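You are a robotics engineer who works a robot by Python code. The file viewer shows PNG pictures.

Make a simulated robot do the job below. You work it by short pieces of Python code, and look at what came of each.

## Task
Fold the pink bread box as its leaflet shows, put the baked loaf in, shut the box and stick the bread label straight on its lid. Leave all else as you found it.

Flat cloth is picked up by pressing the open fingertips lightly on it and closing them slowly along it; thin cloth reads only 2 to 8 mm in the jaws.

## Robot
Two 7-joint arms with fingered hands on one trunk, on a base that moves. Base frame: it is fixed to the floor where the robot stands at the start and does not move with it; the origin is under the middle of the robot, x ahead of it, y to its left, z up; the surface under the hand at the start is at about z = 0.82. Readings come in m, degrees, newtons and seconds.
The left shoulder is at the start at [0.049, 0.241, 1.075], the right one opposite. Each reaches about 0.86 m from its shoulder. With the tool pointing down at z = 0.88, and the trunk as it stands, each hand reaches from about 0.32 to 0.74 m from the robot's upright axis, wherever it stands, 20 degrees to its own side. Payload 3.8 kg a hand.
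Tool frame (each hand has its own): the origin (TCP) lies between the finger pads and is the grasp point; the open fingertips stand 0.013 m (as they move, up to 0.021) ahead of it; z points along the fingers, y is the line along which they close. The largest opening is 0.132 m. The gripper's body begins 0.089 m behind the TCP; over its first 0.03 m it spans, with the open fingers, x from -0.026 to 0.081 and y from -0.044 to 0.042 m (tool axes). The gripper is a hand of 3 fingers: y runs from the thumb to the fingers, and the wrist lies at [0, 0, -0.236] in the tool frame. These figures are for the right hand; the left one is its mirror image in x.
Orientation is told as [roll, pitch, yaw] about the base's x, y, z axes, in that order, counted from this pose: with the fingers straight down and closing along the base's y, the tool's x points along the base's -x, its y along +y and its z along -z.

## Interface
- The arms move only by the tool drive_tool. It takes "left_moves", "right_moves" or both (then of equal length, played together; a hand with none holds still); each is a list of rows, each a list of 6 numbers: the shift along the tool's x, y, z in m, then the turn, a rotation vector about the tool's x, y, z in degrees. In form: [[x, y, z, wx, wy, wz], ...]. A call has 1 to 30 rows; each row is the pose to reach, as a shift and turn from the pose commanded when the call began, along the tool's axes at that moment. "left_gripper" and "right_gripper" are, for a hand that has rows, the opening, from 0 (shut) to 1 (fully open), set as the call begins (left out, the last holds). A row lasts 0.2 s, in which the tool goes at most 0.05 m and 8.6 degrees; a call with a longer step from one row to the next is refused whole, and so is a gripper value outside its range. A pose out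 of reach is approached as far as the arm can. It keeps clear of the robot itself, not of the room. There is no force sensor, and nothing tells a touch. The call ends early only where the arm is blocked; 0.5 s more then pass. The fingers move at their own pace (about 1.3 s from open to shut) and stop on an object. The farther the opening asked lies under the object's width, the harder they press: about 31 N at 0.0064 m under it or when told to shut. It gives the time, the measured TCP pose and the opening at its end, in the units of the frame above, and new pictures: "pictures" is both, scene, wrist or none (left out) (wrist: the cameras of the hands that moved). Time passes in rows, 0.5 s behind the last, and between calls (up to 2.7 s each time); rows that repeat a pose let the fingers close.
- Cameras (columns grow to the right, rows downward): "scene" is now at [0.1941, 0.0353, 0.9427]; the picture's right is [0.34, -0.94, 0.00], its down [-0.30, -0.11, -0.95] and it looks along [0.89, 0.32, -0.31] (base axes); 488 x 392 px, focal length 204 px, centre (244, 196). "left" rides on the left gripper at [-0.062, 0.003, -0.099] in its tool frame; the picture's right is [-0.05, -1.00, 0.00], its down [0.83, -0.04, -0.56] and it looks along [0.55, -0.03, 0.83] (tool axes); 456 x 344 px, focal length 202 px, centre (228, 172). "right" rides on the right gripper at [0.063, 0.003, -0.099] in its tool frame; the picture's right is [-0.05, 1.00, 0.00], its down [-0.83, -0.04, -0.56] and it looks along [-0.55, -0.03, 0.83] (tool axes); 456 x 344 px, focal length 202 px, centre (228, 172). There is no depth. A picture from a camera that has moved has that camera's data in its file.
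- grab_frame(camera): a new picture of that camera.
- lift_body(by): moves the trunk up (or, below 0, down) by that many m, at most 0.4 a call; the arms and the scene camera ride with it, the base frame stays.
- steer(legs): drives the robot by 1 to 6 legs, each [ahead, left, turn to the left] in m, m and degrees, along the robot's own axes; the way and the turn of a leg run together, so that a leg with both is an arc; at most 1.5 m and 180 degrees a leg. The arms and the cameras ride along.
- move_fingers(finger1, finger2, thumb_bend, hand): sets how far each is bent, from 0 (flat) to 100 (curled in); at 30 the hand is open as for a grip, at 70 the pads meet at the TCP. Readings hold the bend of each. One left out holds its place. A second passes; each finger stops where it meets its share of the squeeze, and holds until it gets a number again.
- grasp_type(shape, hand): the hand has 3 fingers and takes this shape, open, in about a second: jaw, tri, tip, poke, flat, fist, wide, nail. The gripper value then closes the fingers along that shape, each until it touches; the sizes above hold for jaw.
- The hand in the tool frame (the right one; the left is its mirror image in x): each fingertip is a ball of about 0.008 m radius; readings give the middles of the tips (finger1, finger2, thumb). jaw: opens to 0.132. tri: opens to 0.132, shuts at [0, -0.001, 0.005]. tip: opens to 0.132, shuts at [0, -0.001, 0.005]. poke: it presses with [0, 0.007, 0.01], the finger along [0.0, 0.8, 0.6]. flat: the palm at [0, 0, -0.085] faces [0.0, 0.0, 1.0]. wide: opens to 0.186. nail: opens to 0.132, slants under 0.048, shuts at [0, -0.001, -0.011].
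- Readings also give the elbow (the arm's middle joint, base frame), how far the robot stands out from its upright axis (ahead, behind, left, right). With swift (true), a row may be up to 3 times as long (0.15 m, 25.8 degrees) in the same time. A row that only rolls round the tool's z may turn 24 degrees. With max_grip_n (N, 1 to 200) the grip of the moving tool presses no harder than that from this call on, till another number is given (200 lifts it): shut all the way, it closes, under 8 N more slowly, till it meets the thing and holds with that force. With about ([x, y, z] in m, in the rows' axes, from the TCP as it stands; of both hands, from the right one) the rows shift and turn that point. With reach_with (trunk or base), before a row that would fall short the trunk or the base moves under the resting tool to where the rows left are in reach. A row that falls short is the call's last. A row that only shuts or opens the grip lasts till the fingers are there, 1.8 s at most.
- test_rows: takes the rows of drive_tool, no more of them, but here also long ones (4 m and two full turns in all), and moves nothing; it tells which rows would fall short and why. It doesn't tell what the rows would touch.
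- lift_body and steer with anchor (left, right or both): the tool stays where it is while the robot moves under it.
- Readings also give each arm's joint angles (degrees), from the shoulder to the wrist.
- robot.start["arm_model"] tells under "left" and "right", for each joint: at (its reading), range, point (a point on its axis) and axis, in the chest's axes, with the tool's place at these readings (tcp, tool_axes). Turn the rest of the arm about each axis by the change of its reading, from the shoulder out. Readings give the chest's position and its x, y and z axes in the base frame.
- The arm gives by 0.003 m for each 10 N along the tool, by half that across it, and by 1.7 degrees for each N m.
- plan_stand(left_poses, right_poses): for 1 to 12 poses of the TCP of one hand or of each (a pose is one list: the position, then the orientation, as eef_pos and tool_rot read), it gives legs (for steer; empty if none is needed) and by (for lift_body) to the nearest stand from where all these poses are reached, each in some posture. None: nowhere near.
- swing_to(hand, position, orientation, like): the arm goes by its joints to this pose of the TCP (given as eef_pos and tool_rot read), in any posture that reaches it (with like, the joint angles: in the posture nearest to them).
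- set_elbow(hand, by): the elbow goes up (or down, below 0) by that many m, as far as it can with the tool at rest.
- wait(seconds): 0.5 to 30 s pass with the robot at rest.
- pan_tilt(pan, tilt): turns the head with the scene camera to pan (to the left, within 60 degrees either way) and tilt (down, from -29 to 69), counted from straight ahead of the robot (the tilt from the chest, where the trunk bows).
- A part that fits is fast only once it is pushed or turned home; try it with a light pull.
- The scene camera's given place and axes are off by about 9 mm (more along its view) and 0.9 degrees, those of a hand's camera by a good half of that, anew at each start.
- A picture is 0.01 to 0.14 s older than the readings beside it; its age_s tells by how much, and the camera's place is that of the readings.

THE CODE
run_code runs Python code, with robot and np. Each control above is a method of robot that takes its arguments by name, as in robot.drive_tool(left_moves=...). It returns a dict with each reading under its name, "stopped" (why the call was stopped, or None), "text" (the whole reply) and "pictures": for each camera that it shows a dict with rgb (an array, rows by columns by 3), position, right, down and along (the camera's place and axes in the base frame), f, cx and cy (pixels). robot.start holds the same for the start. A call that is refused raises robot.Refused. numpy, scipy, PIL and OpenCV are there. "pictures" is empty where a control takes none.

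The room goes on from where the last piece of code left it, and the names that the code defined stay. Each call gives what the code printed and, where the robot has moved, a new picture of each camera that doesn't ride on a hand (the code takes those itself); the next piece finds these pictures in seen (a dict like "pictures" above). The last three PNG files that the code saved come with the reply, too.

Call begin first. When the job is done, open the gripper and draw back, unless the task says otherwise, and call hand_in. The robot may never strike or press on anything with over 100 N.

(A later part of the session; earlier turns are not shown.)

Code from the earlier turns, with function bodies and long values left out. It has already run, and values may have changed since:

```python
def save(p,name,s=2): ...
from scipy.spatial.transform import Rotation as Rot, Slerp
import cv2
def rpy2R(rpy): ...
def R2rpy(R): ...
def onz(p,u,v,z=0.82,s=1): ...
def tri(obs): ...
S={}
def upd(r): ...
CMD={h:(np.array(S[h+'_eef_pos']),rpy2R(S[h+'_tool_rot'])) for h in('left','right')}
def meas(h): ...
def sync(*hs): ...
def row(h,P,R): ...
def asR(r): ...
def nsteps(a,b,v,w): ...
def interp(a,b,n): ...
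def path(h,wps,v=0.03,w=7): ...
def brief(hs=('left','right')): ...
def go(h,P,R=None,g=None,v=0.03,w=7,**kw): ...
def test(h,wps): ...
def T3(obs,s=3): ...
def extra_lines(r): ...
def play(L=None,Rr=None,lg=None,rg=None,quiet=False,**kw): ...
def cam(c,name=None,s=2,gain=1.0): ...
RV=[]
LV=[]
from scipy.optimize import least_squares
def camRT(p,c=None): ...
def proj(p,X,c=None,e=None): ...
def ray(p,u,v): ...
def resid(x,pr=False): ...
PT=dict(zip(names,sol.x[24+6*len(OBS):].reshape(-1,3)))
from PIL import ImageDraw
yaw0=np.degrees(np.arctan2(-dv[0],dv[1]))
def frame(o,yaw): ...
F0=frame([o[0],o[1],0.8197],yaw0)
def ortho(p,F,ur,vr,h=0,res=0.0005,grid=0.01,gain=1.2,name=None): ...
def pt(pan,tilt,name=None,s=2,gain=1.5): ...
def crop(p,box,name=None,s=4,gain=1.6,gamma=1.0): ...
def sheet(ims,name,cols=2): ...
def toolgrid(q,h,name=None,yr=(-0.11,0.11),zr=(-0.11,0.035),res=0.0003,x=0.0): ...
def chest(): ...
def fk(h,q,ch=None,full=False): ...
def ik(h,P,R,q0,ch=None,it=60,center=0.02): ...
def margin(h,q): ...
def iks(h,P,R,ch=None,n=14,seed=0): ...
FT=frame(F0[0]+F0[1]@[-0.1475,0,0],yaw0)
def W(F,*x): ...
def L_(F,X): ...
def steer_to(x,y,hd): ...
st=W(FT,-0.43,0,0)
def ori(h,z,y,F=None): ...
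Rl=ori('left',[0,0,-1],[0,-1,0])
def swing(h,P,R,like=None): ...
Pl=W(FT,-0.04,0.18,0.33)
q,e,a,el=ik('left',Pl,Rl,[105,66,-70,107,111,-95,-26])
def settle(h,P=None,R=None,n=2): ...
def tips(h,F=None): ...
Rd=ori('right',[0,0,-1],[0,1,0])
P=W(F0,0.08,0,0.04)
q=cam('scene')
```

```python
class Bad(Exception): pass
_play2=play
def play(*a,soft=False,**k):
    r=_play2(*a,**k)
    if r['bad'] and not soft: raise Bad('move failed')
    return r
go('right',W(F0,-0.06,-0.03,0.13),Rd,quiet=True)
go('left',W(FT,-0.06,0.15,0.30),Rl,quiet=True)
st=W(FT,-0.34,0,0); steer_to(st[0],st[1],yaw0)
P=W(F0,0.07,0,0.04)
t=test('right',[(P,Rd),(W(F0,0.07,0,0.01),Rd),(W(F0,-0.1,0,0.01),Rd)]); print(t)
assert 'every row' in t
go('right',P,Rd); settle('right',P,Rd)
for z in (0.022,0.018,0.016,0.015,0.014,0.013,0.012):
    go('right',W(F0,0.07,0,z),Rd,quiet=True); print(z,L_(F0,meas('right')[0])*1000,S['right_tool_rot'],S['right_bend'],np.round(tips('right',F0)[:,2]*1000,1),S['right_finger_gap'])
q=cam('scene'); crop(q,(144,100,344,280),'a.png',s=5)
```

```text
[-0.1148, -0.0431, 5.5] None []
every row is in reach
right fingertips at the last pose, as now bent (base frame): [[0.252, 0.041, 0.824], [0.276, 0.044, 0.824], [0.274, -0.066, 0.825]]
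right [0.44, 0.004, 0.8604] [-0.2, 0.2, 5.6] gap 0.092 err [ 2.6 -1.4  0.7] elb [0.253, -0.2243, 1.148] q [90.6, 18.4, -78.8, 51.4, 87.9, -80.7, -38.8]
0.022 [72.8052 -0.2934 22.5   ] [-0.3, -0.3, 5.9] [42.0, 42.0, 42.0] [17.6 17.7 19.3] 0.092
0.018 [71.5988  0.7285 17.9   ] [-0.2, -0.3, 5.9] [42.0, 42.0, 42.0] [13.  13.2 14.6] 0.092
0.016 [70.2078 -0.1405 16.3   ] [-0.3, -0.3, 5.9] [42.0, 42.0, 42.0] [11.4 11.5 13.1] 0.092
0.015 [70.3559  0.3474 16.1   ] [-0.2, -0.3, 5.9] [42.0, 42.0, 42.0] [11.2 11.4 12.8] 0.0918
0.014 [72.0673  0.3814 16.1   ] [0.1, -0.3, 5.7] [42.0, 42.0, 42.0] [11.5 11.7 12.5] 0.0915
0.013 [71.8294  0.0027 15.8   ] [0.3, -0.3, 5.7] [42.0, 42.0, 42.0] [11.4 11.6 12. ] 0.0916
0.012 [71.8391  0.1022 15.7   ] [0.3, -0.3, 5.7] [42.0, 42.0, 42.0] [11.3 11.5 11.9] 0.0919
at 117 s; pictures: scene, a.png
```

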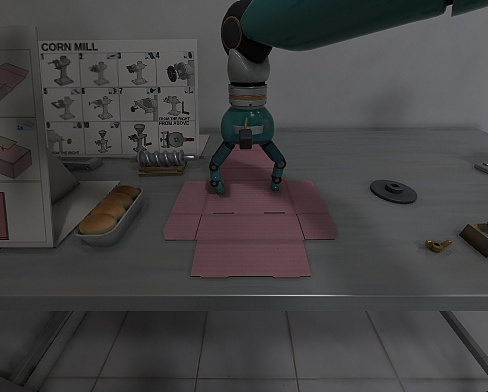

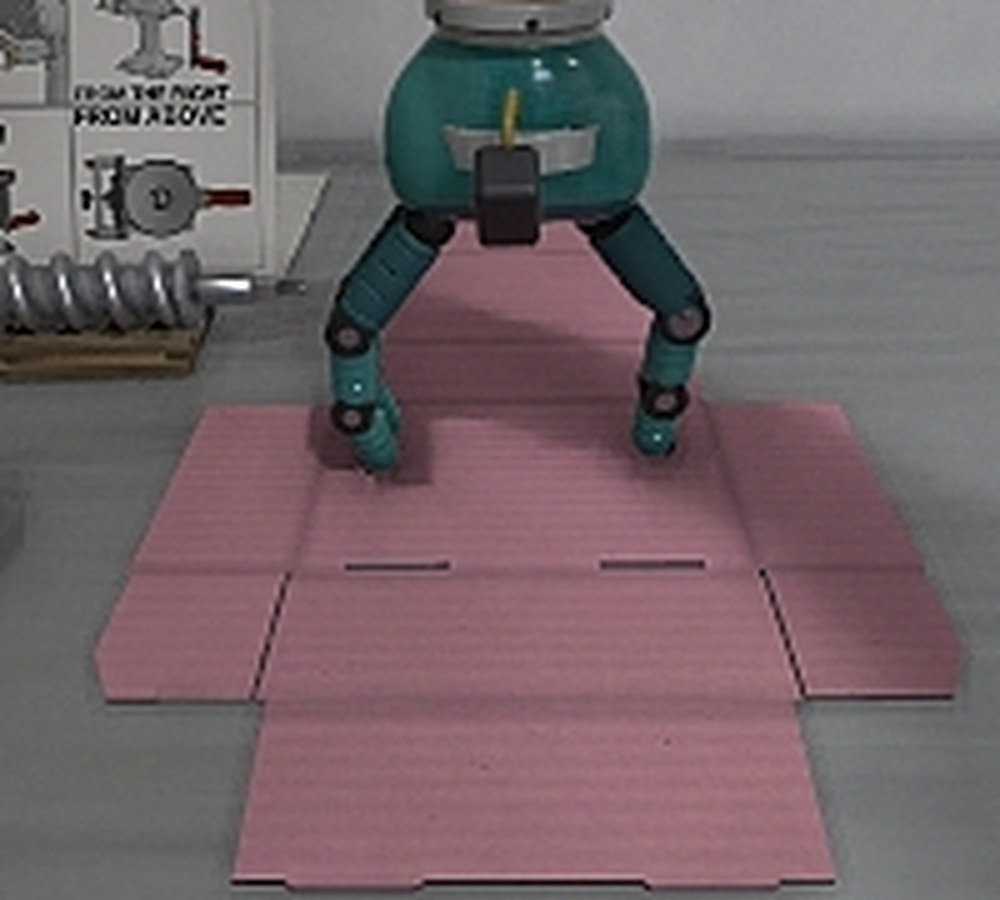

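```python
go('right',W(F0,0.07,0,0.0135),Rd,quiet=True)
go('right',W(F0,-0.02,0,0.0135),Rd,v=0.008)
q=cam('scene'); ortho(q,FT,(-0.12,0.3),(-0.2,0.2),res=0.0005,name='a.png',gain=1.8)
ql=cam('left','b.png',2)
```

```text
right [0.3483, -0.0021, 0.835] [0.6, -0.2, 5.6] gap 0.092 err [0.5 1.2 1.8] elb [0.2541, -0.2827, 1.1398] q [87.1, 27.8, -82.8, 81.8, 83.4, -76.6, -17.7]
at 120 s; pictures: scene, a.png, b.png
```

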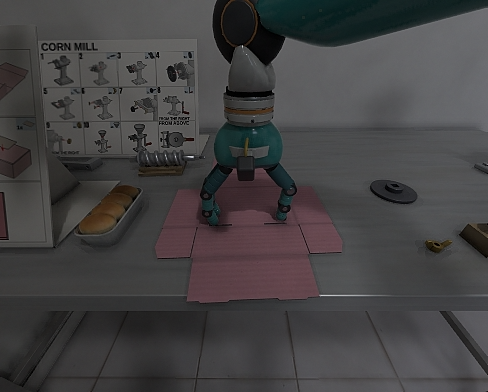

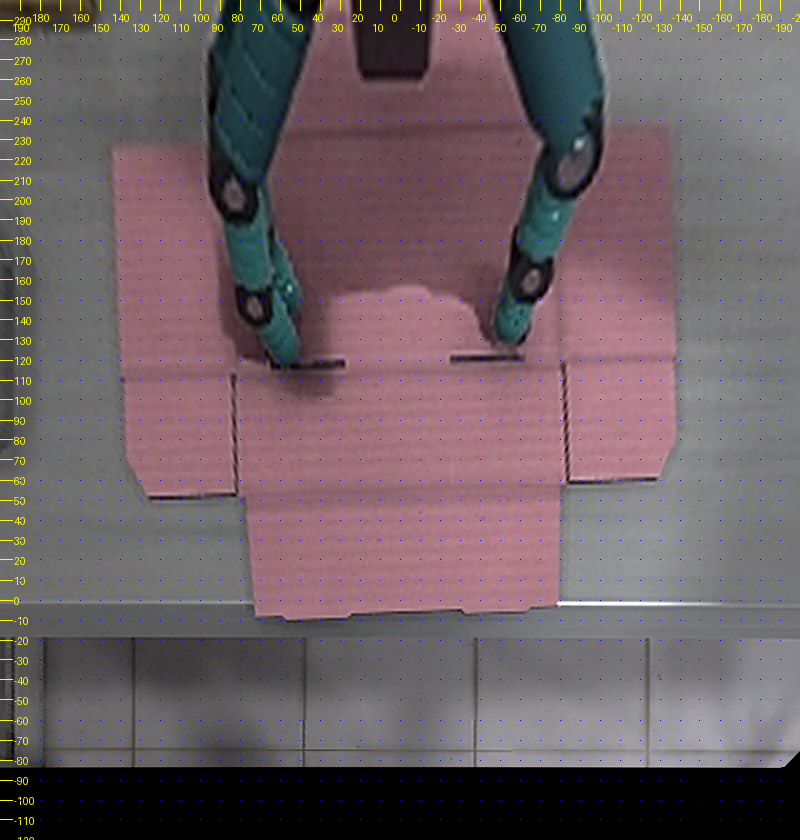

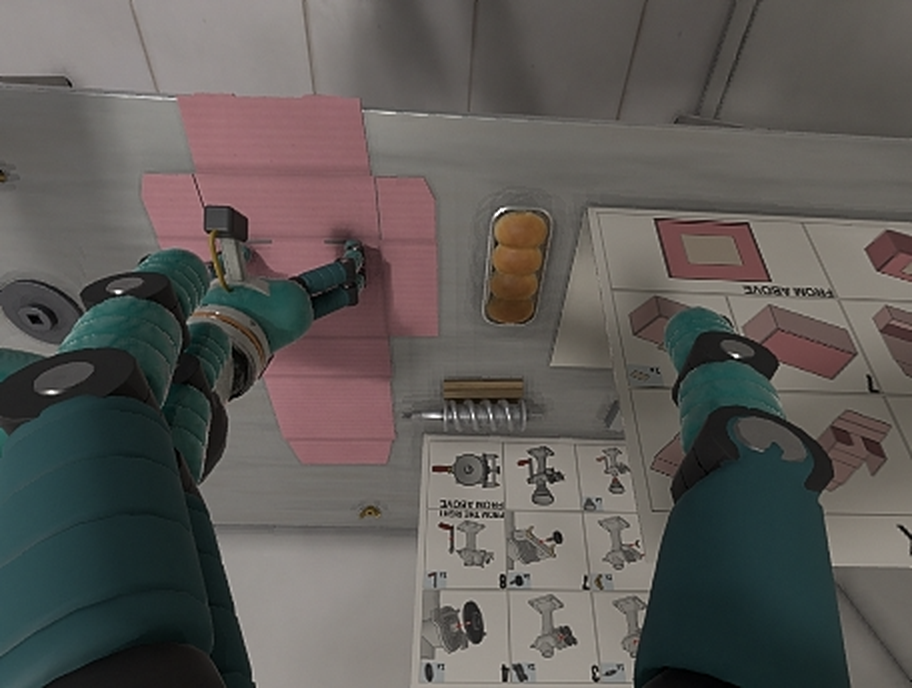

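```python
FLAT=np.array([0,0.013,0.0153])
def tcp_for(X,R,tp): return np.array(X)-R@np.array(tp)
def lean(h,az,tilt,roll=0,F=None):
    """tool z points toward azimuth az (deg, table frame), tilt from straight down; finger backs (+y) up/forward"""
    a,t=np.radians(az),np.radians(tilt); hdir=np.array([np.cos(a),np.sin(a),0])
    R=ori(h,hdir*np.sin(t)+[0,0,-np.cos(t)],hdir*np.cos(t)+[0,0,np.sin(t)],F)
    return R@Rot.from_euler('z',roll,degrees=True).as_matrix()
def gotp(h,X,R,tp,**k): return go(h,tcp_for(X,R,tp),R,**k)
def where(h,tp,F=None):
    P,R=meas(h); return L_(F or FT,P+R@np.array(tp))
go('right',W(F0,-0.02,0,0.08),Rd,quiet=True)
upd(robot.grasp_type(shape='flat',hand='right'))
Rh=lean('right',0,30)
t=test('right',[(tcp_for(W(FT,0.19,0,0.05),Rh,FLAT),Rh),(tcp_for(W(FT,0.19,0,0.0),Rh,FLAT),Rh),(tcp_for(W(FT,0.04,0,0.0),Rh,FLAT),Rh)]); print(t)
assert 'every row' in t
gotp('right',W(FT,0.19,0,0.06),Rh,FLAT)
gotp('right',W(FT,0.19,0,0.025),Rh,FLAT); settle('right')
for z in (0.014,0.012,0.010,0.009,0.008,0.007,0.006):
    gotp('right',W(FT,0.19,0,z),Rh,FLAT,quiet=True); print(z,where('right',FLAT)*1000,S['right_bend'],np.round(tips('right',FT)[:,2]*1000,1))
q=cam('scene'); crop(q,(144,120,344,300),'a.png',s=5)
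```

```text
every row is in reach
right fingertips at the last pose, as now bent (base frame): [[0.267, 0.001, 0.823], [0.272, -0.023, 0.824], [0.261, -0.012, 0.834]]
right [0.3916, 0.0011, 0.887] [30.3, -0.1, -84.3] gap 0.0 err [0.4 0.2 0.5] elb [0.2547, -0.3079, 1.1312] q [83.5, 31.3, -78.0, 100.7, 48.1, -82.8, 90.0]
right [0.3898, 0.0034, 0.8508] [30.1, -0.1, -84.1] gap 0.0 err [-1.4  2.5 -0.7] elb [0.2499, -0.3049, 1.1079] q [80.3, 29.5, -80.0, 98.4, 44.2, -80.4, 90.5]
0.014 [190.8545   1.1644  12.8159] [56.0, 56.0, 16.0] [17.7 17.5 28. ]
0.012 [190.668   -0.6272  10.0829] [56.0, 56.0, 16.0] [15.  14.8 25.2]
0.01 [190.4981  -0.3092   8.6829] [56.0, 56.0, 16.0] [13.6 13.4 23.8]
0.009 [189.2843  -0.3918   7.0829] [56.0, 56.0, 16.0] [12.  11.8 22.2]
0.008 [189.5708   0.4846   6.7829] [56.0, 56.0, 16.0] [11.7 11.5 21.9]
0.007 [190.787   -0.4262   4.8828] [56.0, 56.0, 16.0] [ 9.8  9.5 20. ]
0.006 [190.5879  -0.4185   4.8829] [56.0, 56.0, 16.0] [ 9.8  9.6 20. ]
at 132 s; pictures: scene, a.png
```

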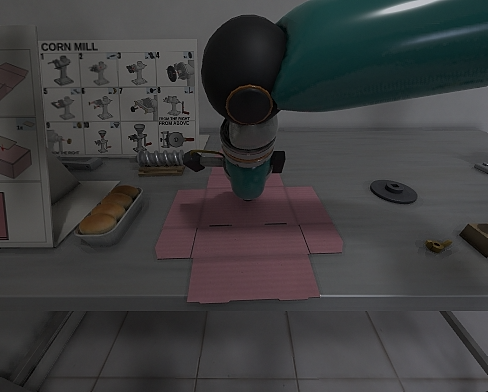

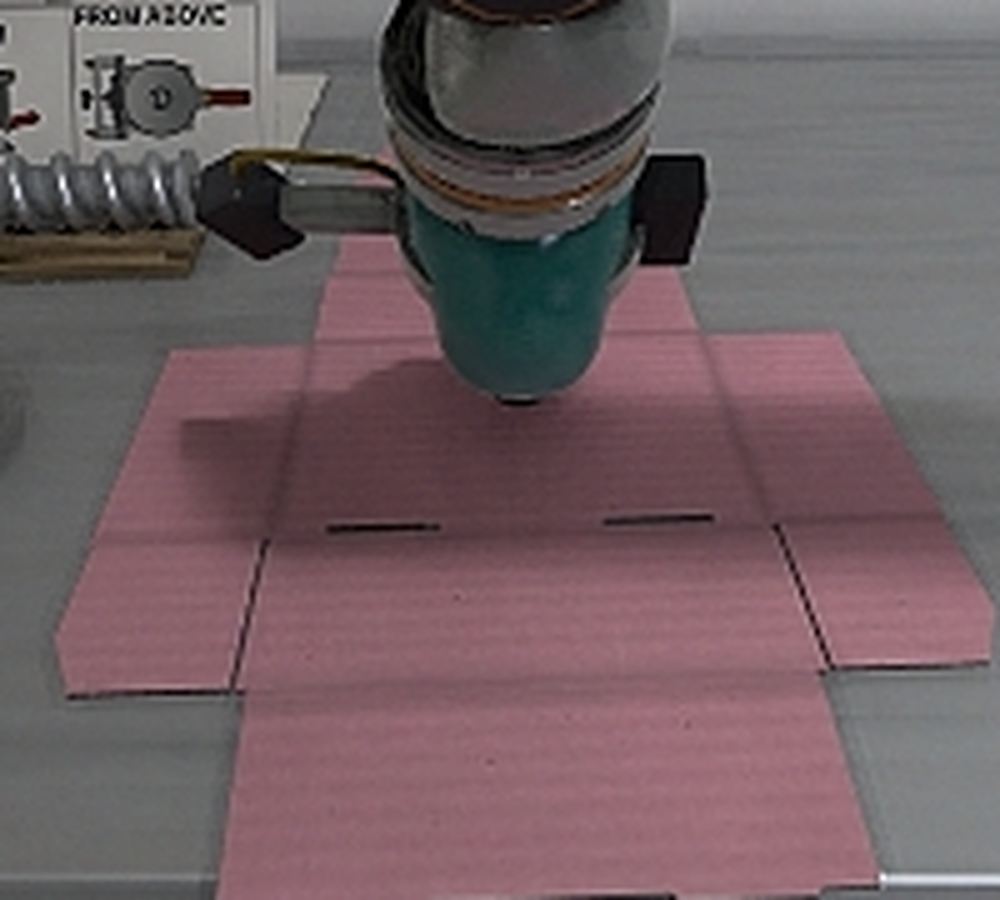

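```python
print(S['right_fingertips'])
FT=frame([FT[0][0],FT[0][1],0.8215],yaw0)
def ftp(h): return np.array(S[h+'_fingertips'])[:2].mean(0)
def rel(h,d,F=None,**k): return go(h,CMD[h][0]+(F or FT)[1]@np.array(d,float),None,**k)
rel('right',[0,0,-0.0015]); print(tips('right',FT)*1000,S['right_bend'])
rel('right',[-0.06,0,0],v=0.008); print(tips('right',FT)*1000,S['right_bend'])
q=cam('scene'); ortho(q,FT,(-0.12,0.3),(-0.2,0.2),res=0.0005,name='a.png',gain=1.8)
```

```text
[[0.012, 0.0237, 0.0158], [-0.0124, 0.0238, 0.0162], [0.001, 0.0206, 0.0022]]
right [0.3903, 0.001, 0.831] [30.2, -0.1, -84.5] gap 0.0 err [-0.9  0.1  0. ] elb [0.2462, -0.3032, 1.0957] q [78.4, 28.5, -80.8, 96.2, 42.1, -78.9, 90.6]
[[198.6599  12.1337   7.7451]
 [198.9168 -12.2671   7.4923]
 [189.1258   1.1635  17.959 ]] [56.0, 56.0, 16.0]
right [0.3346, -0.006, 0.8295] [29.9, -0.1, -84.6] gap 0.0 err [ 3.1 -1.1 -1.5] elb [0.2458, -0.3092, 1.0887] q [76.9, 29.5, -82.3, 107.8, 39.5, -85.6, 98.5]
[[143.5585  10.623    6.5577]
 [143.9459 -13.3785   6.4024]
 [134.3669  -0.9314  16.8853]] [55.0, 55.0, 16.0]
at 134 s; pictures: scene, a.png
```

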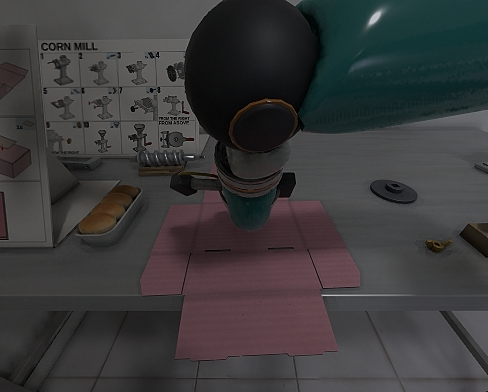

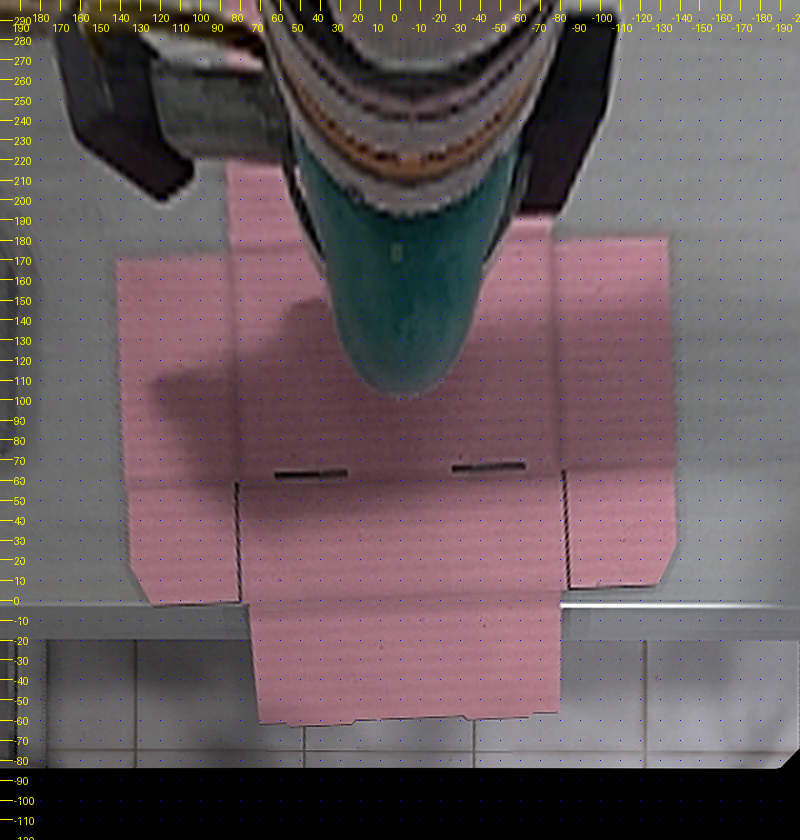

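```python
rel('right',[0,0,0.04],quiet=True)
Rh=lean('right',50,30); TPR=ftp('right')
gotp('right',W(FT,0.17,0,0.06),Rh,TPR,quiet=True)
st=W(FT,-0.39,0,0); steer_to(st[0],st[1],yaw0)
gotp('right',W(FT,0.15,0.003,0.025),Rh,TPR); settle('right')
gotp('right',W(FT,0.15,0.003,0.0055),Rh,TPR,v=0.008); print(tips('right',FT)*1000,S['right_bend'])
Rh=lean('right',48,30)
gotp('right',W(FT,0.052,0.0,0.0055),Rh,TPR,v=0.008); print(tips('right',FT)*1000,S['right_bend'])
q=pt(0,42); ortho(q,FT,(-0.17,0.25),(-0.2,0.2),res=0.0005,name='a.png',gain=1.8)
```

```text
[-0.17, -0.0576, 5.4] None []
right [0.3558, -0.0222, 0.8503] [30.1, 0.3, -34.3] gap 0.0 err [2.6 0.4 2.1] elb [0.1898, -0.3874, 1.1412] q [81.9, 44.2, -84.3, 95.7, 67.7, -45.7, 26.8]
right [0.3519, -0.0219, 0.8313] [30.3, -0.2, -34.6] gap 0.0 err [-1.3  0.7  2.6] elb [0.1861, -0.3879, 1.1326] q [79.8, 43.1, -84.9, 95.2, 63.9, -44.7, 28.6]
[[139.5249  11.2553   8.132 ]
 [158.1532  -3.7272   8.4318]
 [142.3999  -3.1085  18.8257]] [55.0, 56.0, 16.0]
right [0.2516, -0.0334, 0.8304] [30.5, -0.3, -36.7] gap 0.0 err [-3.5  1.1  1.7] elb [0.1734, -0.4168, 1.1155] q [74.4, 47.4, -84.4, 117.8, 45.2, -55.2, 50.8]
[[39.6066  9.0939  8.292 ]
 [57.7516 -6.4819  7.657 ]
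 [41.9938 -5.3012 17.9952]] [55.0, 55.0, 16.0]
at 147 s; pictures: scene, a.png
```

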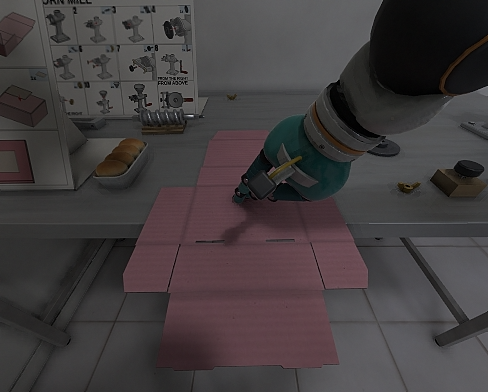

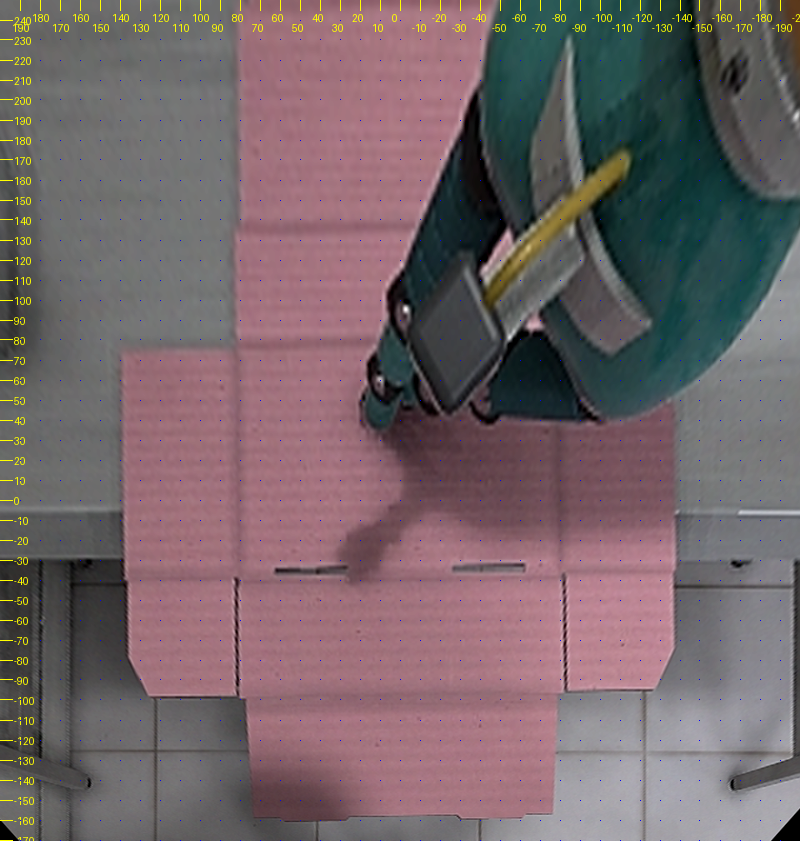

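```python
ANG=dict(sL=0,sR=0,eL=0,eR=0,f=0,r=0,i=0,b=0,l=0,t=0)
def hinge(M,p,ax,deg):
    R=Rot.from_rotvec(np.array(ax,float)*np.radians(deg)).as_matrix(); p=np.array(p,float)/1000
    H=np.eye(4);H[:3,:3]=R;H[:3,3]=p-R@p; return M@H
POLY=dict(floor=[(-5,-81),(114,-81),(114,81),(-5,81)],
 sL=[(-3,81),(112,81),(112,139),(-3,139)], eL=[(-3,82.5),(-3,138),(-42,138),(-62,128),(-62,82.5)],
 f=[(-5,-80.5),(-5,80.5),(-64,80.5),(-64,-80.5)], r=[(-64,-78.5),(-64,78.5),(-69.5,78.5),(-69.5,-78.5)],
 i=[(-69.5,-78.5),(-69.5,78.5),(-124,75.5),(-124,62),(-126.5,60),(-126.5,29),(-124,27),(-124,-27),(-126.5,-29),(-126.5,-60),(-124,-62),(-124,-75.5)],
 b=[(114,-81),(173,-81),(173,81),(114,81)], l=[(173,-77.5),(286,-77.5),(286,77.5),(173,77.5)], t=[(286,-73),(336,-62),(336,62),(286,73)])
for k in('s','e'): POLY[k+'R']=[(u,-v) for u,v in POLY[k+'L']]
def boxM(B,A):
    M=np.eye(4);M[:3,:3]=B[1];M[:3,3]=B[0]; D={'floor':M}
    D['sL']=hinge(M,(0,81,0),(1,0,0),A['sL']); D['sR']=hinge(M,(0,-81,0),(-1,0,0),A['sR'])
    D['eL']=hinge(D['sL'],(-3,0,0),(0,1,0),A['eL']); D['eR']=hinge(D['sR'],(-3,0,0),(0,1,0),A['eR'])
    D['f']=hinge(M,(-5,0,0),(0,1,0),A['f']); D['r']=hinge(D['f'],(-64,0,0),(0,1,0),A['r']); D['i']=hinge(D['r'],(-69.5,0,0),(0,1,0),A['i'])
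    D['b']=hinge(M,(114,0,0),(0,-1,0),A['b']); D['l']=hinge(D['b'],(173,0,0),(0,-1,0),A['l']); D['t']=hinge(D['l'],(286,0,0),(0,-1,0),A['t'])
    return D
def onp(B,A,k,u,v,n=0): return (boxM(B,A)[k]@np.array([u/1000,v/1000,n/1000,1]))[:3]
def boxpolys(B,A):
    D=boxM(B,A); return {k:(np.array([[u/1000,v/1000,0,1] for u,v in POLY[k]])@D[k].T)[:,:3] for k in POLY}
def overlay(p,B,A,name=None,s=3,gain=1.6,box=None,pts=()):
    box=box or (0,0,p['rgb'].shape[1],p['rgb'].shape[0]); im=crop(p,box,s=s,gain=gain); d=ImageDraw.Draw(im)
    o,M,f,k_=camRT(p)
    if B is not None:
      for k,X in boxpolys(B,A).items():
        if ((X-o)@M[:,2]).min()<0.02: continue
        q=(proj(p,X)-box[:2])*s; d.line([tuple(x) for x in np.r_[q,q[:1]]],fill=(255,255,0),width=1)
    for X in pts:
        x,y=(proj(p,X)-box[:2])*s; d.ellipse([x-3,y-3,x+3,y+3],outline=(0,255,255))
    if name: im.save(name)
    return im
def Bf(u,v,dyaw=0,z=0): return frame(W(FT,u,v,z),yaw0+dyaw)
def chain(pts,rs,n=4):
    out=[]
    for a,b,ra,rb in zip(pts[:-1],pts[1:],rs[:-1],rs[1:]):
        for t in np.arange(1,n+1)/n: out.append(np.r_[np.array(a)*(1-t)+np.array(b)*t,ra*(1-t)+rb*t])
    return out
FJ={0:[(.035,-.039),(.019,-.009),(.004,.004)],.3:[(.050,-.042),(.041,-.010),(.028,.005)],1:[(.068,-.052),(.079,-.017),(.074,.005)]}
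TJ={0:[(-.038,-.040),(-.016,-.014),(-.007,.003)],.3:[(-.053,-.044),(-.036,-.015),(-.030,.004)],1:[(-.070,-.056),(-.076,-.02),(-.075,.004)]}
def handsph(h,shape):
    if shape=='flat': f=[(.036,-.040),(.032,-.004),(.0237,.016)]; t=[(-.007,-.047),(.009,-.015),(.021,.002)]
    else:
        g=shape; lo,hi=(0,.3) if g<=.3 else (.3,1); w=(g-lo)/(hi-lo)
        f=np.array(FJ[lo])*(1-w)+np.array(FJ[hi])*w; t=np.array(TJ[lo])*(1-w)+np.array(TJ[hi])*w
    o=[];lab=[]
    for x,c,b,nm in((.012,f,(.03,-.092),'f1'),(-.012,f,(.03,-.092),'f2'),(0,t,(-.03,-.092),'th')):
        s=chain([(x,*b)]+[(x,*y) for y in c],[.0105,.0105,.009,.008]); o+=s; lab+=[nm+'p']*4+[nm+'m']*4+[nm+'d']*3+[nm+'tip']
    for s,nm in(((0,.018,-.11,.028),'palm'),((0,-.018,-.11,.028),'palm'),((0,0,-.112,.028),'palm'),((0,0,-.135,.034),'palm'),((0,0,-.165,.034),'wrist'),((0,0,-.2,.034),'wrist'),((0,0,-.236,.048),'wrist'),((.066,.003,-.106,.019),'cam'),((.045,0,-.125,.014),'cam'),((-.034,0,-.125,.016),'pack'),((-.034,0,-.145,.016),'pack')):
        o.append(np.array(s)); lab.append(nm)
    o=np.array(o)
    if h=='left': o[:,0]*=-1
    return o,lab
def place(h,shape,P,R):
    o,lab=handsph(h,shape); return P+o[:,:3]@R.T,o[:,3],lab
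def dpoly(X,M,poly):
    Y=(X-M[:3,3])@M[:3,:3]; c=np.array(poly,np.float32)
    d=np.array([max(0,-cv2.pointPolygonTest(c,(float(y[0]*1000),float(y[1]*1000)),True))/1000 for y in Y])
    return np.hypot(d,np.maximum(0,np.abs(Y[:,2]+0.00075)-0.00075))
def dbox(Y,lo,hi): return np.linalg.norm(np.maximum(0,np.maximum(np.array(lo)-Y,Y-np.array(hi))),axis=1)
OBST={'table':((-0.003,-0.9,-0.04),(0.62,0.8,-0.0015)),'loaf':((0.075,0.185,0),(0.225,0.255,0.058)),'auger':((0.29,0.10,0),(0.36,0.29,0.05)),'disc':((0.17,-0.335,0),(0.26,-0.25,0.02)),'nut':((0.06,-0.30,0),(0.10,-0.25,0.02)),'block':((0.04,-0.40,0),(0.12,-0.32,0.06))}
def leafM(br,tr,w):
    x=PT[tr]-PT[br]; Lh=np.linalg.norm(x); x/=Lh; y=FT[1][:,1]-x*(x@FT[1][:,1]); y/=np.linalg.norm(y)
    M=np.eye(4); M[:3,:3]=np.array([x,y,np.cross(x,y)]).T; M[:3,3]=PT[br]; return M,[(0,0),(Lh*1000,0),(Lh*1000,w),(0,w)]
PT['corn_tr']=PT['corn_br']+PT['corn_tl']-PT['corn_bl']
LEAF={'leaflet':leafM('bread_br','bread_tr',425),'corn':leafM('corn_br','corn_tr',425)}
def clear(h,shape,P,R,B=None,A=None,other=None,thr=0.012):
    X,r,lab=place(h,shape,P,R); out=[]
    def add(nm,d):
        d=d-r; k=d.argmin()
        if d[k]<thr: out.append('%s/%s %.0f'%(nm,lab[k],d[k]*1000))
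    Y=(X-FT[0])@FT[1]
    for nm,(lo,hi) in OBST.items(): add(nm,dbox(Y,lo,hi))
    for nm,(M,pl_) in LEAF.items(): add(nm,dpoly(X,M,pl_))
    if B is not None:
        for k,M in boxM(B,A).items(): add(k,dpoly(X,M,POLY[k]))
    if other is not None:
        X2,r2,l2=place('left' if h=='right' else 'right',*other); D=np.linalg.norm(X[:,None]-X2[None],axis=2)-r2[None]
        k2=(D-r[:,None]).min(0).argmin(); add('other.'+l2[k2],D.min(1))
    return out
def qpath(h,poses,q0=None):
    q=np.array(S[h+'_joint angles'] if q0 is None else q0,float); out=[]
    for P,R in poses:
        q,e,a,el=ik(h,P,R,q); out.append((q.copy(),e,a,el))
    return out
B=Bf(-0.0335,0.0,0.7)
overlay(q,B,ANG,'a.png',s=4,box=(90,100,400,392))
for k in('bread_br','bread_tr','foot_r','corn_br','disc','lab_nl','lab_nr','lab_fl'): print(k,L_(FT,PT[k]))
for uv in ((500,497),(560,494),(512,660),(575,655)): print('tin',L_(FT,onz(LV[0],*uv,0.855,3)))
for uv in ((1157,611),): print('nut',L_(FT,onz(LV[0],*uv,0.83,3)))
print('block',L_(FT,onz(RV[0],112,345,0.82,3)),L_(FT,onz(RV[0],93,265,0.82,3)))
```

```text
bread_br [0.0695 0.2826 0.0022]
bread_tr [0.2178 0.2835 0.2628]
foot_r [ 0.2607  0.2839 -0.002 ]
corn_br [0.3859 0.1298 0.0003]
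disc [ 0.2133 -0.2904  0.011 ]
lab_nl [0.2994 0.6982 0.0727]
lab_nr [0.2951 0.638  0.0701]
lab_fl [0.3891 0.6916 0.0738]
tin [0.1881 0.2343 0.0335]
tin [0.1881 0.1938 0.0335]
tin [0.0717 0.2367 0.0335]
tin [0.0726 0.1921 0.0335]
nut [ 0.0701 -0.2554  0.0085]
block [ 0.095  -0.32   -0.0015] [ 0.0522 -0.3183 -0.0015]
at 147 s; pictures: a.png
```

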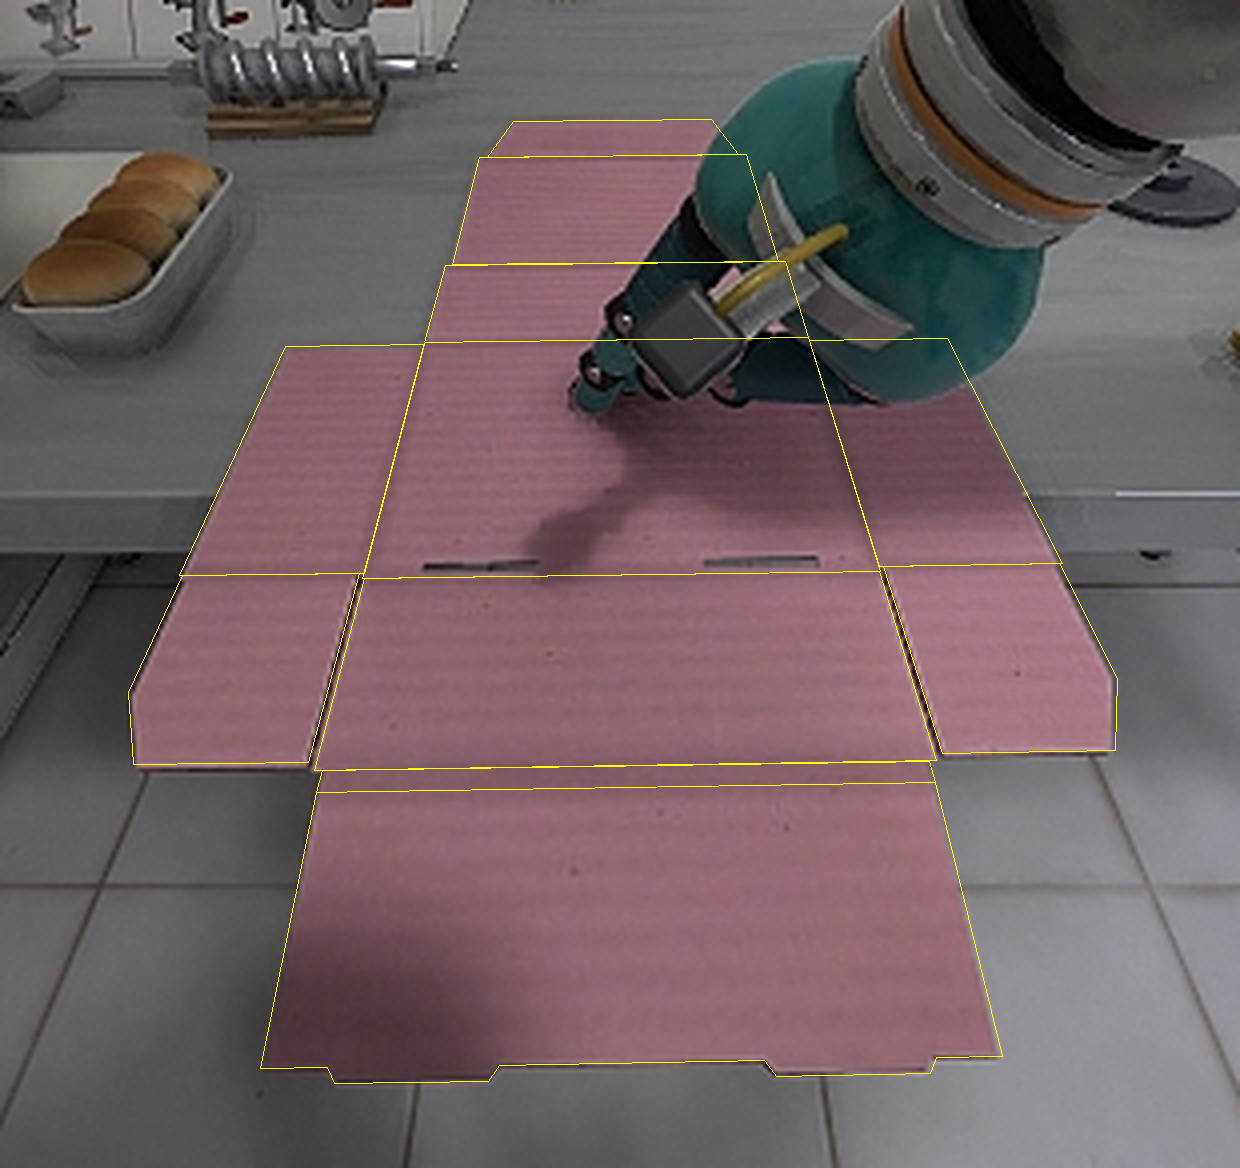

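```python
OBST['loaf']=((0.066,0.186,0),(0.195,0.242,0.055)); OBST['nut']=((0.058,-0.28,0),(0.082,-0.235,0.02))
rel('right',[-0.008,0,0],v=0.004)
q=cam('scene'); B=Bf(-0.0415,0,0.7); overlay(q,B,ANG,'a.png',s=3,box=(90,100,400,392))
FL1=np.array([.012,.0237,.016])
def lead(h,R,d):
    c=[FL1*[s,1,1] for s in(1,-1)]; return max(c,key=lambda t:(R@t)@(FT[1]@np.array(d,float)))
def wallpose(h,B,th,az,tilt,roll,u=6,s=45,gap=0):
    k='sL' if h=='left' else 'sR'; sg=1 if h=='left' else -1
    A=dict(ANG); A[k]=th; R=lean(h,-sg*az,tilt,roll); tp=lead(h,R,(0,-sg,0))
    return tcp_for(onp(B,A,k,u,sg*(81+s),-9.5-gap),R,tp),R,A
oth=('flat',)+meas('right')
for roll in(0,180):
  for az,tilt in((60,90),(60,70),(45,75),(75,70)):
    print('roll',roll,az,tilt)
    P,R,A=wallpose('left',B,0,az,tilt,roll); so=iks('left',P,R)
    print([(np.round(o[0]).tolist(),round(o[1])) for o in so])
    for th in(0,45,90,125):
        P,R,A=wallpose('left',B,th,az,tilt,roll); print('  ',th,clear('left','flat',P,R,B,A,oth,0.005))
```

```text
right [0.2455, -0.0341, 0.8308] [30.5, -0.3, -36.7] gap 0.0 err [-1.7  1.2  2.1] elb [0.172, -0.4179, 1.1127] q [74.0, 47.4, -84.4, 118.9, 44.3, -55.9, 51.7]
roll 0 60 90
[([-4.0, 33.0, -15.0, 94.0, -46.0, 48.0, 66.0], 50), ([31.0, 63.0, -82.0, 95.0, 44.0, 47.0, 0.0], 49), ([-6.0, 10.0, 8.0, 94.0, 105.0, -69.0, -99.0], 33), ([20.0, 60.0, -65.0, 95.0, -152.0, -42.0, -168.0], 4)]
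   0 ['sL/f1d -7', 'eL/f1d -6']
   45 ['sL/f1tip -0', 'eL/f1d 3']
   90 ['sL/f1tip 0', 'eL/f1tip 4']
   125 ['sL/f1tip -0', 'eL/f1tip 4']
roll 0 60 70
[([-8.0, 30.0, -5.0, 112.0, 90.0, -51.0, -72.0], 32), ([2.0, 58.0, -33.0, 112.0, -57.0, 20.0, 93.0], 32), ([29.0, 73.0, -72.0, 113.0, 46.0, 16.0, 1.0], 31), ([50.0, 74.0, -100.0, 113.0, 71.0, 28.0, -18.0], 31), ([22.0, 71.0, -63.0, 113.0, -152.0, -13.0, -163.0], 9)]
   0 ['sL/f1d -8', 'eL/f1d -5']
   45 ['sL/f1d -1', 'eL/f1d 0']
   90 ['sL/f1tip 0', 'eL/f1tip 4']
   125 ['sL/f1tip -0', 'eL/f1tip 4']
roll 0 45 75
[([-17.0, 19.0, -4.0, 116.0, 85.0, -40.0, -74.0], 28), ([-8.0, 49.0, -30.0, 116.0, -58.0, 7.0, 87.0], 28), ([-6.0, 52.0, -34.0, 117.0, -20.0, 4.0, 51.0], 27), ([25.0, 69.0, -76.0, 118.0, 90.0, 30.0, -45.0], 26), ([-4.0, 54.0, -37.0, 117.0, -159.0, -4.0, -168.0], 4)]
   0 ['sL/f1d -8', 'eL/f1d -8']
   45 ['sL/f1d -1', 'eL/f1d -1']
   90 ['sL/f1tip 0', 'eL/f1tip 4']
   125 ['sL/f1tip -0', 'eL/f1tip 4']
roll 0 75 70
[([4.0, 41.0, -14.0, 101.0, 107.0, -57.0, -83.0], 43), ([10.0, 55.0, -31.0, 102.0, -55.0, 42.0, 88.0], 42), ([48.0, 72.0, -90.0, 103.0, 20.0, 30.0, 29.0], 41), ([54.0, 72.0, -98.0, 103.0, -151.0, -32.0, -159.0], 13)]
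   0 ['table/f2tip 3', 'sL/f1d -8', 'eL/f1d -3']
   45 ['sL/f1d -0', 'eL/f1d 2']
   90 ['sL/f1tip 0', 'eL/f1tip 4']
   125 ['sL/f1tip -0', 'eL/f1tip 4']
roll 180 60 90
[([-2.0, 47.0, -26.0, 104.0, -27.0, 36.0, -121.0], 40), ([-8.0, 16.0, 4.0, 104.0, -72.0, 62.0, -92.0], 39), ([46.0, 69.0, -100.0, 106.0, -121.0, -51.0, -10.0], 38), ([53.0, 68.0, -109.0, 106.0, 64.0, 56.0, 167.0], 5)]
   0 ['sL/thtip -1', 'eL/f2d 4']
   45 ['sL/f2tip 0', 'eL/f2tip 4']
   90 ['sL/f2tip 0', 'eL/f2tip 4']
   125 ['sL/f2tip -0', 'eL/f2d 4']
roll 180 60 70
[([-6.0, 25.0, -1.0, 119.0, -98.0, 58.0, -61.0], 25), ([7.0, 63.0, -35.0, 120.0, -68.0, 15.0, -69.0], 24), ([16.0, 71.0, -49.0, 120.0, -24.0, 7.0, -109.0], 24), ([47.0, 78.0, -89.0, 121.0, -105.0, -20.0, -21.0], 23), ([53.0, 78.0, -97.0, 121.0, 79.0, 23.0, 157.0], 15)]
   0 ['sL/thtip -4', 'eL/f2d 0']
   45 ['sL/f2tip 0', 'eL/f2tip 4']
   90 ['sL/f2tip 0', 'eL/f2tip 4']
   125 ['sL/f2tip -0', 'eL/f2tip 4']
roll 180 45 75
[([-16.0, 18.0, -3.0, 124.0, -105.0, 44.0, -60.0], 20), ([-15.0, 27.0, -9.0, 124.0, 76.0, -34.0, 124.0], 20), ([-11.0, 43.0, -20.0, 124.0, -106.0, 17.0, -46.0], 20), ([-1.0, 59.0, -36.0, 125.0, -33.0, -4.0, -109.0], 19), ([11.0, 68.0, -54.0, 125.0, -74.0, -16.0, -63.0], 19), ([39.0, 74.0, -89.0, 126.0, -77.0, -36.0, -52.0], 18)]
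   0 ['sL/thtip -3', 'eL/f2d 1']
   45 ['sL/f2tip 0', 'eL/f2tip 4']
   90 ['sL/f2tip 0', 'eL/f2tip 4']
   125 ['sL/f2tip -0', 'eL/f2d 4']
roll 180 75 70
[([3.0, 32.0, -4.0, 109.0, -84.0, 66.0, -70.0], 35), ([23.0, 69.0, -49.0, 110.0, -34.0, 28.0, -100.0], 34), ([38.0, 75.0, -71.0, 111.0, -3.0, 24.0, -127.0], 33), ([72.0, 74.0, -115.0, 111.0, -133.0, -32.0, 10.0], 31)]
   0 ['table/f1tip 3', 'sL/thtip -6', 'eL/f2d 2']
   45 ['sL/f2tip 0', 'eL/f2tip 4']
   90 ['sL/f2tip 0', 'eL/f2tip 4']
   125 ['sL/f2tip -0', 'eL/f2tip 4']
at 148 s; pictures: scene, a.png
```

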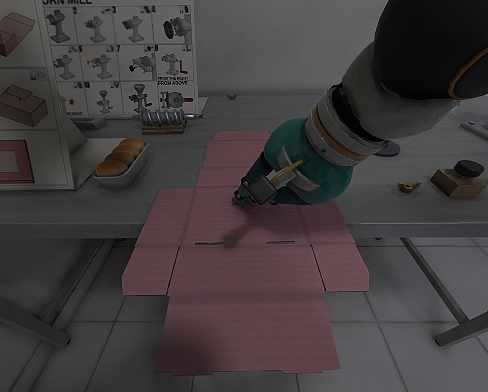

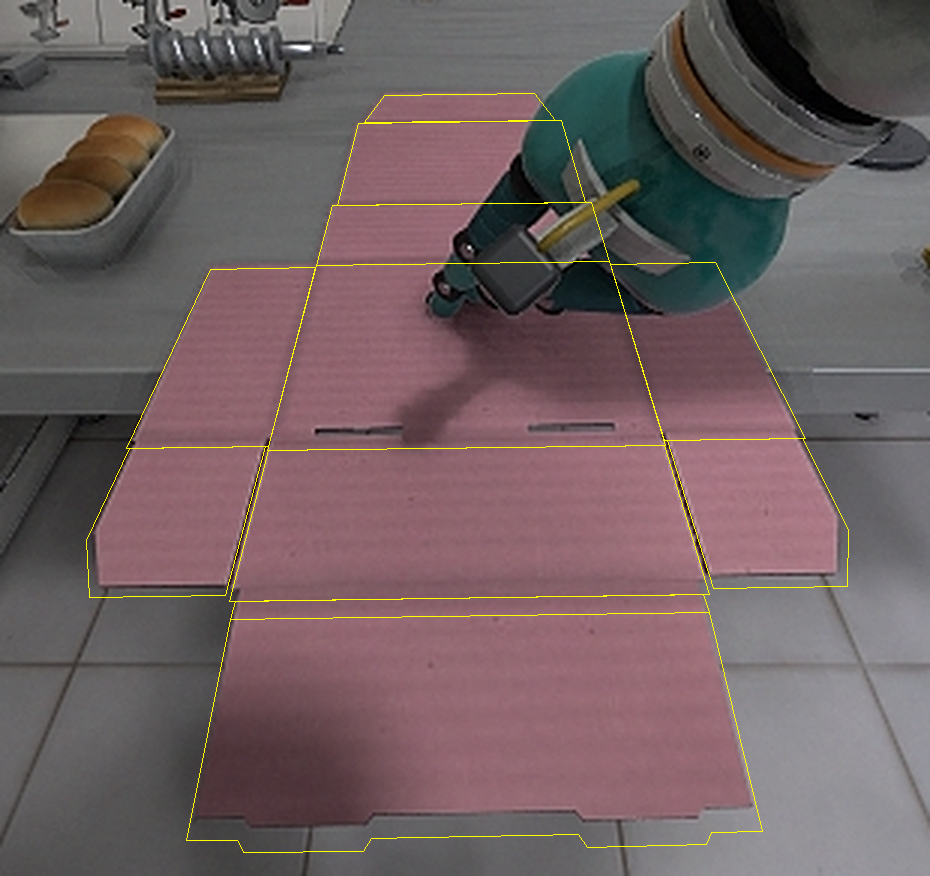

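```python
from scipy import ndimage as ndi
def pinkness(p):
    a=cv2.GaussianBlur(p['rgb'].astype(np.float32),(0,0),0.7); return (a[...,0]-a[...,1])/(a.mean(-1)+8), (a[...,2]-a[...,1])/(a.mean(-1)+8)
def fitbox(ps,B,A,free=('u','v','yaw'),rng=(8,5,3),verbose=True,tie=None):
    l=L_(FT,B[0]); A=dict(A); e=Rot.from_matrix(FT[1].T@B[1]).as_euler('xyz',degrees=True)
    par=dict(u=l[0]*1000,v=l[1]*1000,z=l[2]*1000,rx=e[0],ry=e[1],yaw=e[2],**A)
    def mk(x):
        d=dict(par); d.update(zip(free,x)); Bn=(W(FT,d['u']/1000,d['v']/1000,d['z']/1000),FT[1]@Rot.from_euler('xyz',[d['rx'],d['ry'],d['yaw']],degrees=True).as_matrix())
        return Bn,{k:d[k] for k in A}
    x=np.array([par[k] for k in free],float); x0=x.copy(); PK=[pinkness(p) for p in ps]
    for rr in rng:
        Bn,An=mk(x); data=[]
        for p,(pk,bg) in zip(ps,PK):
            H,Wd=pk.shape; o,M,_,_=camRT(p); m=np.zeros((H*2,Wd*2),np.uint8); polys=boxpolys(Bn,An)
            ok=[k for k in polys if ((polys[k]-o)@M[:,2]).min()>0.02]
            for k in ok: cv2.fillPoly(m,[np.round(proj(p,polys[k])*2-0.5).astype(np.int32)],1)
            m=cv2.morphologyEx(m,cv2.MORPH_CLOSE,np.ones((7,7),np.uint8))
            for k in ok:
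                X=polys[k]
                for j in range(len(X)):
                    a,b=X[j],X[(j+1)%len(X)]; n=int(np.linalg.norm(b-a)/0.005)
                    for t in (np.arange(n)+.5)/max(n,1):
                        c=proj(p,a+(b-a)*t); d=proj(p,a+(b-a)*(t+.01))-c; 
                        if not(10<c[0]<Wd-10 and 10<c[1]<H-10): continue
                        d/=np.linalg.norm(d)+1e-9; nn=np.array([d[1],-d[0]])
                        i1=m[tuple(((c+2*nn)*2).astype(int)[::-1])]; i2=m[tuple(((c-2*nn)*2).astype(int)[::-1])]
                        if i1==i2: continue
                        if i1: nn=-nn
                        ss=np.arange(-rr-1.5,rr+1.6,.25); xy=(c+ss[:,None]*nn-0.5)[:,::-1].T
                        v=ndi.map_coordinates(pk,xy,order=1); g=ndi.map_coordinates(bg,xy,order=1)
                        vi,vo=np.median(v[:4]),np.median(v[-4:])
                        if vi<0.2 or abs(vo)>0.1 or g[:4].mean()<-0.05: continue
                        mid=(vi+vo)/2; cr=np.where((v[:-1]>=mid)&(v[1:]<mid))[0]
                        if len(cr)!=1: continue
                        i=cr[0]; s=ss[i]+.25*(v[i]-mid)/(v[i]-v[i+1]); data.append((p,k,j,t,c+s*nn,nn))
        def res(x):
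            pl_=boxpolys(*mk(x)); r=[]
            for p in ps:
                dd=[d for d in data if d[0] is p]
                if not dd: continue
                X=np.array([pl_[k][j]*(1-t)+pl_[k][(j+1)%len(pl_[k])]*t for _,k,j,t,_,_ in dd])
                r+=list(((proj(p,X)-np.array([d[4] for d in dd]))*np.array([d[5] for d in dd])).sum(1))
            return np.r_[r,(x-x0)*0.02]
        so=least_squares(res,x,loss='cauchy',f_scale=1.0); x=so.x
    if verbose:
        cnt={}
        for d in data: cnt[d[1]]=cnt.get(d[1],0)+1
        print('fit',dict(zip(free,np.round(x,1).tolist())),'med',np.round(np.median(np.abs(so.fun)),2),cnt)
    return mk(x)
B,_=fitbox([q],Bf(-0.036,0,0.7),ANG)
rel('right',[-0.007,0,0],v=0.004)
q=cam('scene'); B,_=fitbox([q],B,ANG); overlay(q,B,ANG,'a.png',s=3,box=(90,100,400,392))
upd(robot.grasp_type(shape='flat',hand='left')); print(S['left_bend'],S['left_fingertips'])
P,R,A=wallpose('left',B,0,60,80,180); P0=P+FT[1]@[-0.03,0.05,-0.015]
mid=[(W(FT,-0.1,0.2,0.2),lean('left',-60,40,90)),(W(FT,-0.1,0.2,0.08),R),(P0,R)]
print(R2rpy(CMD['left'][1]))
for x in qpath('left',path('left',mid,0.06,15)): print(np.round(x[0]),round(x[1],4),x[3])
print(test('left',mid))
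```

```text
fit {'u': -36.8, 'v': 0.5, 'yaw': 0.8} med 0.41 {'floor': 1, 'sL': 33, 'eL': 20, 'r': 2, 'i': 46, 'b': 12, 'l': 23, 't': 39, 'sR': 16, 'eR': 20}
right [0.2381, -0.0347, 0.8305] [30.5, -0.3, -36.7] gap 0.0 err [-2.1  1.3  1.8] elb [0.1706, -0.4214, 1.1083] q [73.5, 47.6, -84.4, 120.5, 43.2, -56.8, 52.7]
fit {'u': -44.4, 'v': -0.5, 'yaw': 1.0} med 0.21 {'floor': 1, 'sL': 34, 'eL': 20, 'r': 2, 'i': 22, 'b': 12, 'l': 23, 't': 41, 'sR': 14, 'eR': 20}
[55.0, 55.0, 23.0] [[-0.012, 0.0253, 0.0164], [0.0121, 0.0251, 0.0155], [-0.0002, 0.0221, 0.0022]]
[   0.    -0.2 -174.6]
[113.  76. -76. 127. 111. -83. -26.] 0.0 [0.011  0.4218 1.326 ]
[103.  85. -69. 138. 105. -75. -35.] 0.0 [-0.0271  0.4557  1.2999]
[  51.   60.   -7.  142.   93. -106.  -46.] 0.0053 [-0.0003  0.4471  1.0943]
[ 32.  77.  -0. 142.  97. -81. -72.] 0.019 [-0.0983  0.4958  1.1275]
[ -64.  106.   68.  142.  108.  -36. -106.] 0.0084 [-0.195   0.4908  1.2799]
[ -64.  105.   60.  142.  104.  -25. -121.] 0.0191 [-0.2013  0.4925  1.2741]
[ -64.  105.   49.  142.  100.  -12. -139.] 0.0233 [-0.2048  0.494   1.2685]
[ -64.  106.   37.  142.   81.    3. -141.] 0.0184 [-0.1994  0.4946  1.2658]
[ -64.  112.   26.  142.   91.   19. -170.] 0.0058 [-0.1737  0.4925  1.2696]
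[ -64.  119.   18.  137.   77.   34. -170.] 0.0121 [-0.1376  0.4853  1.2765]
[ -64.  122.   16.  131.   65.   41. -170.] 0.0314 [-0.1241  0.4814  1.279 ]
[ -64.  120.   17.  127.   53.   44. -170.] 0.0545 [-0.1324  0.4839  1.2775]
[ -64.  128.   17.  124.   59.   44. -170.] 0.0774 [-0.0901  0.4685  1.2855]
[ -64.  145.   11.  117.   70.   55. -170.] 0.0948 [-0.0119  0.4212  1.2931]
left hand would fall short: row 1, 2, 3 (row 1: joint 4 at its end (1 is at the shoulder); short by 0.059 m and 31.0 degrees; another posture of the arm reaches the last pose; with reach_with the robot looks for a place from which the rows are in reach)
left fingertips at the last pose, as now bent (base frame): [[0.153, 0.166, 0.796], [0.133, 0.152, 0.796], [0.136, 0.17, 0.801]]
at 150 s; pictures: scene, a.png
```

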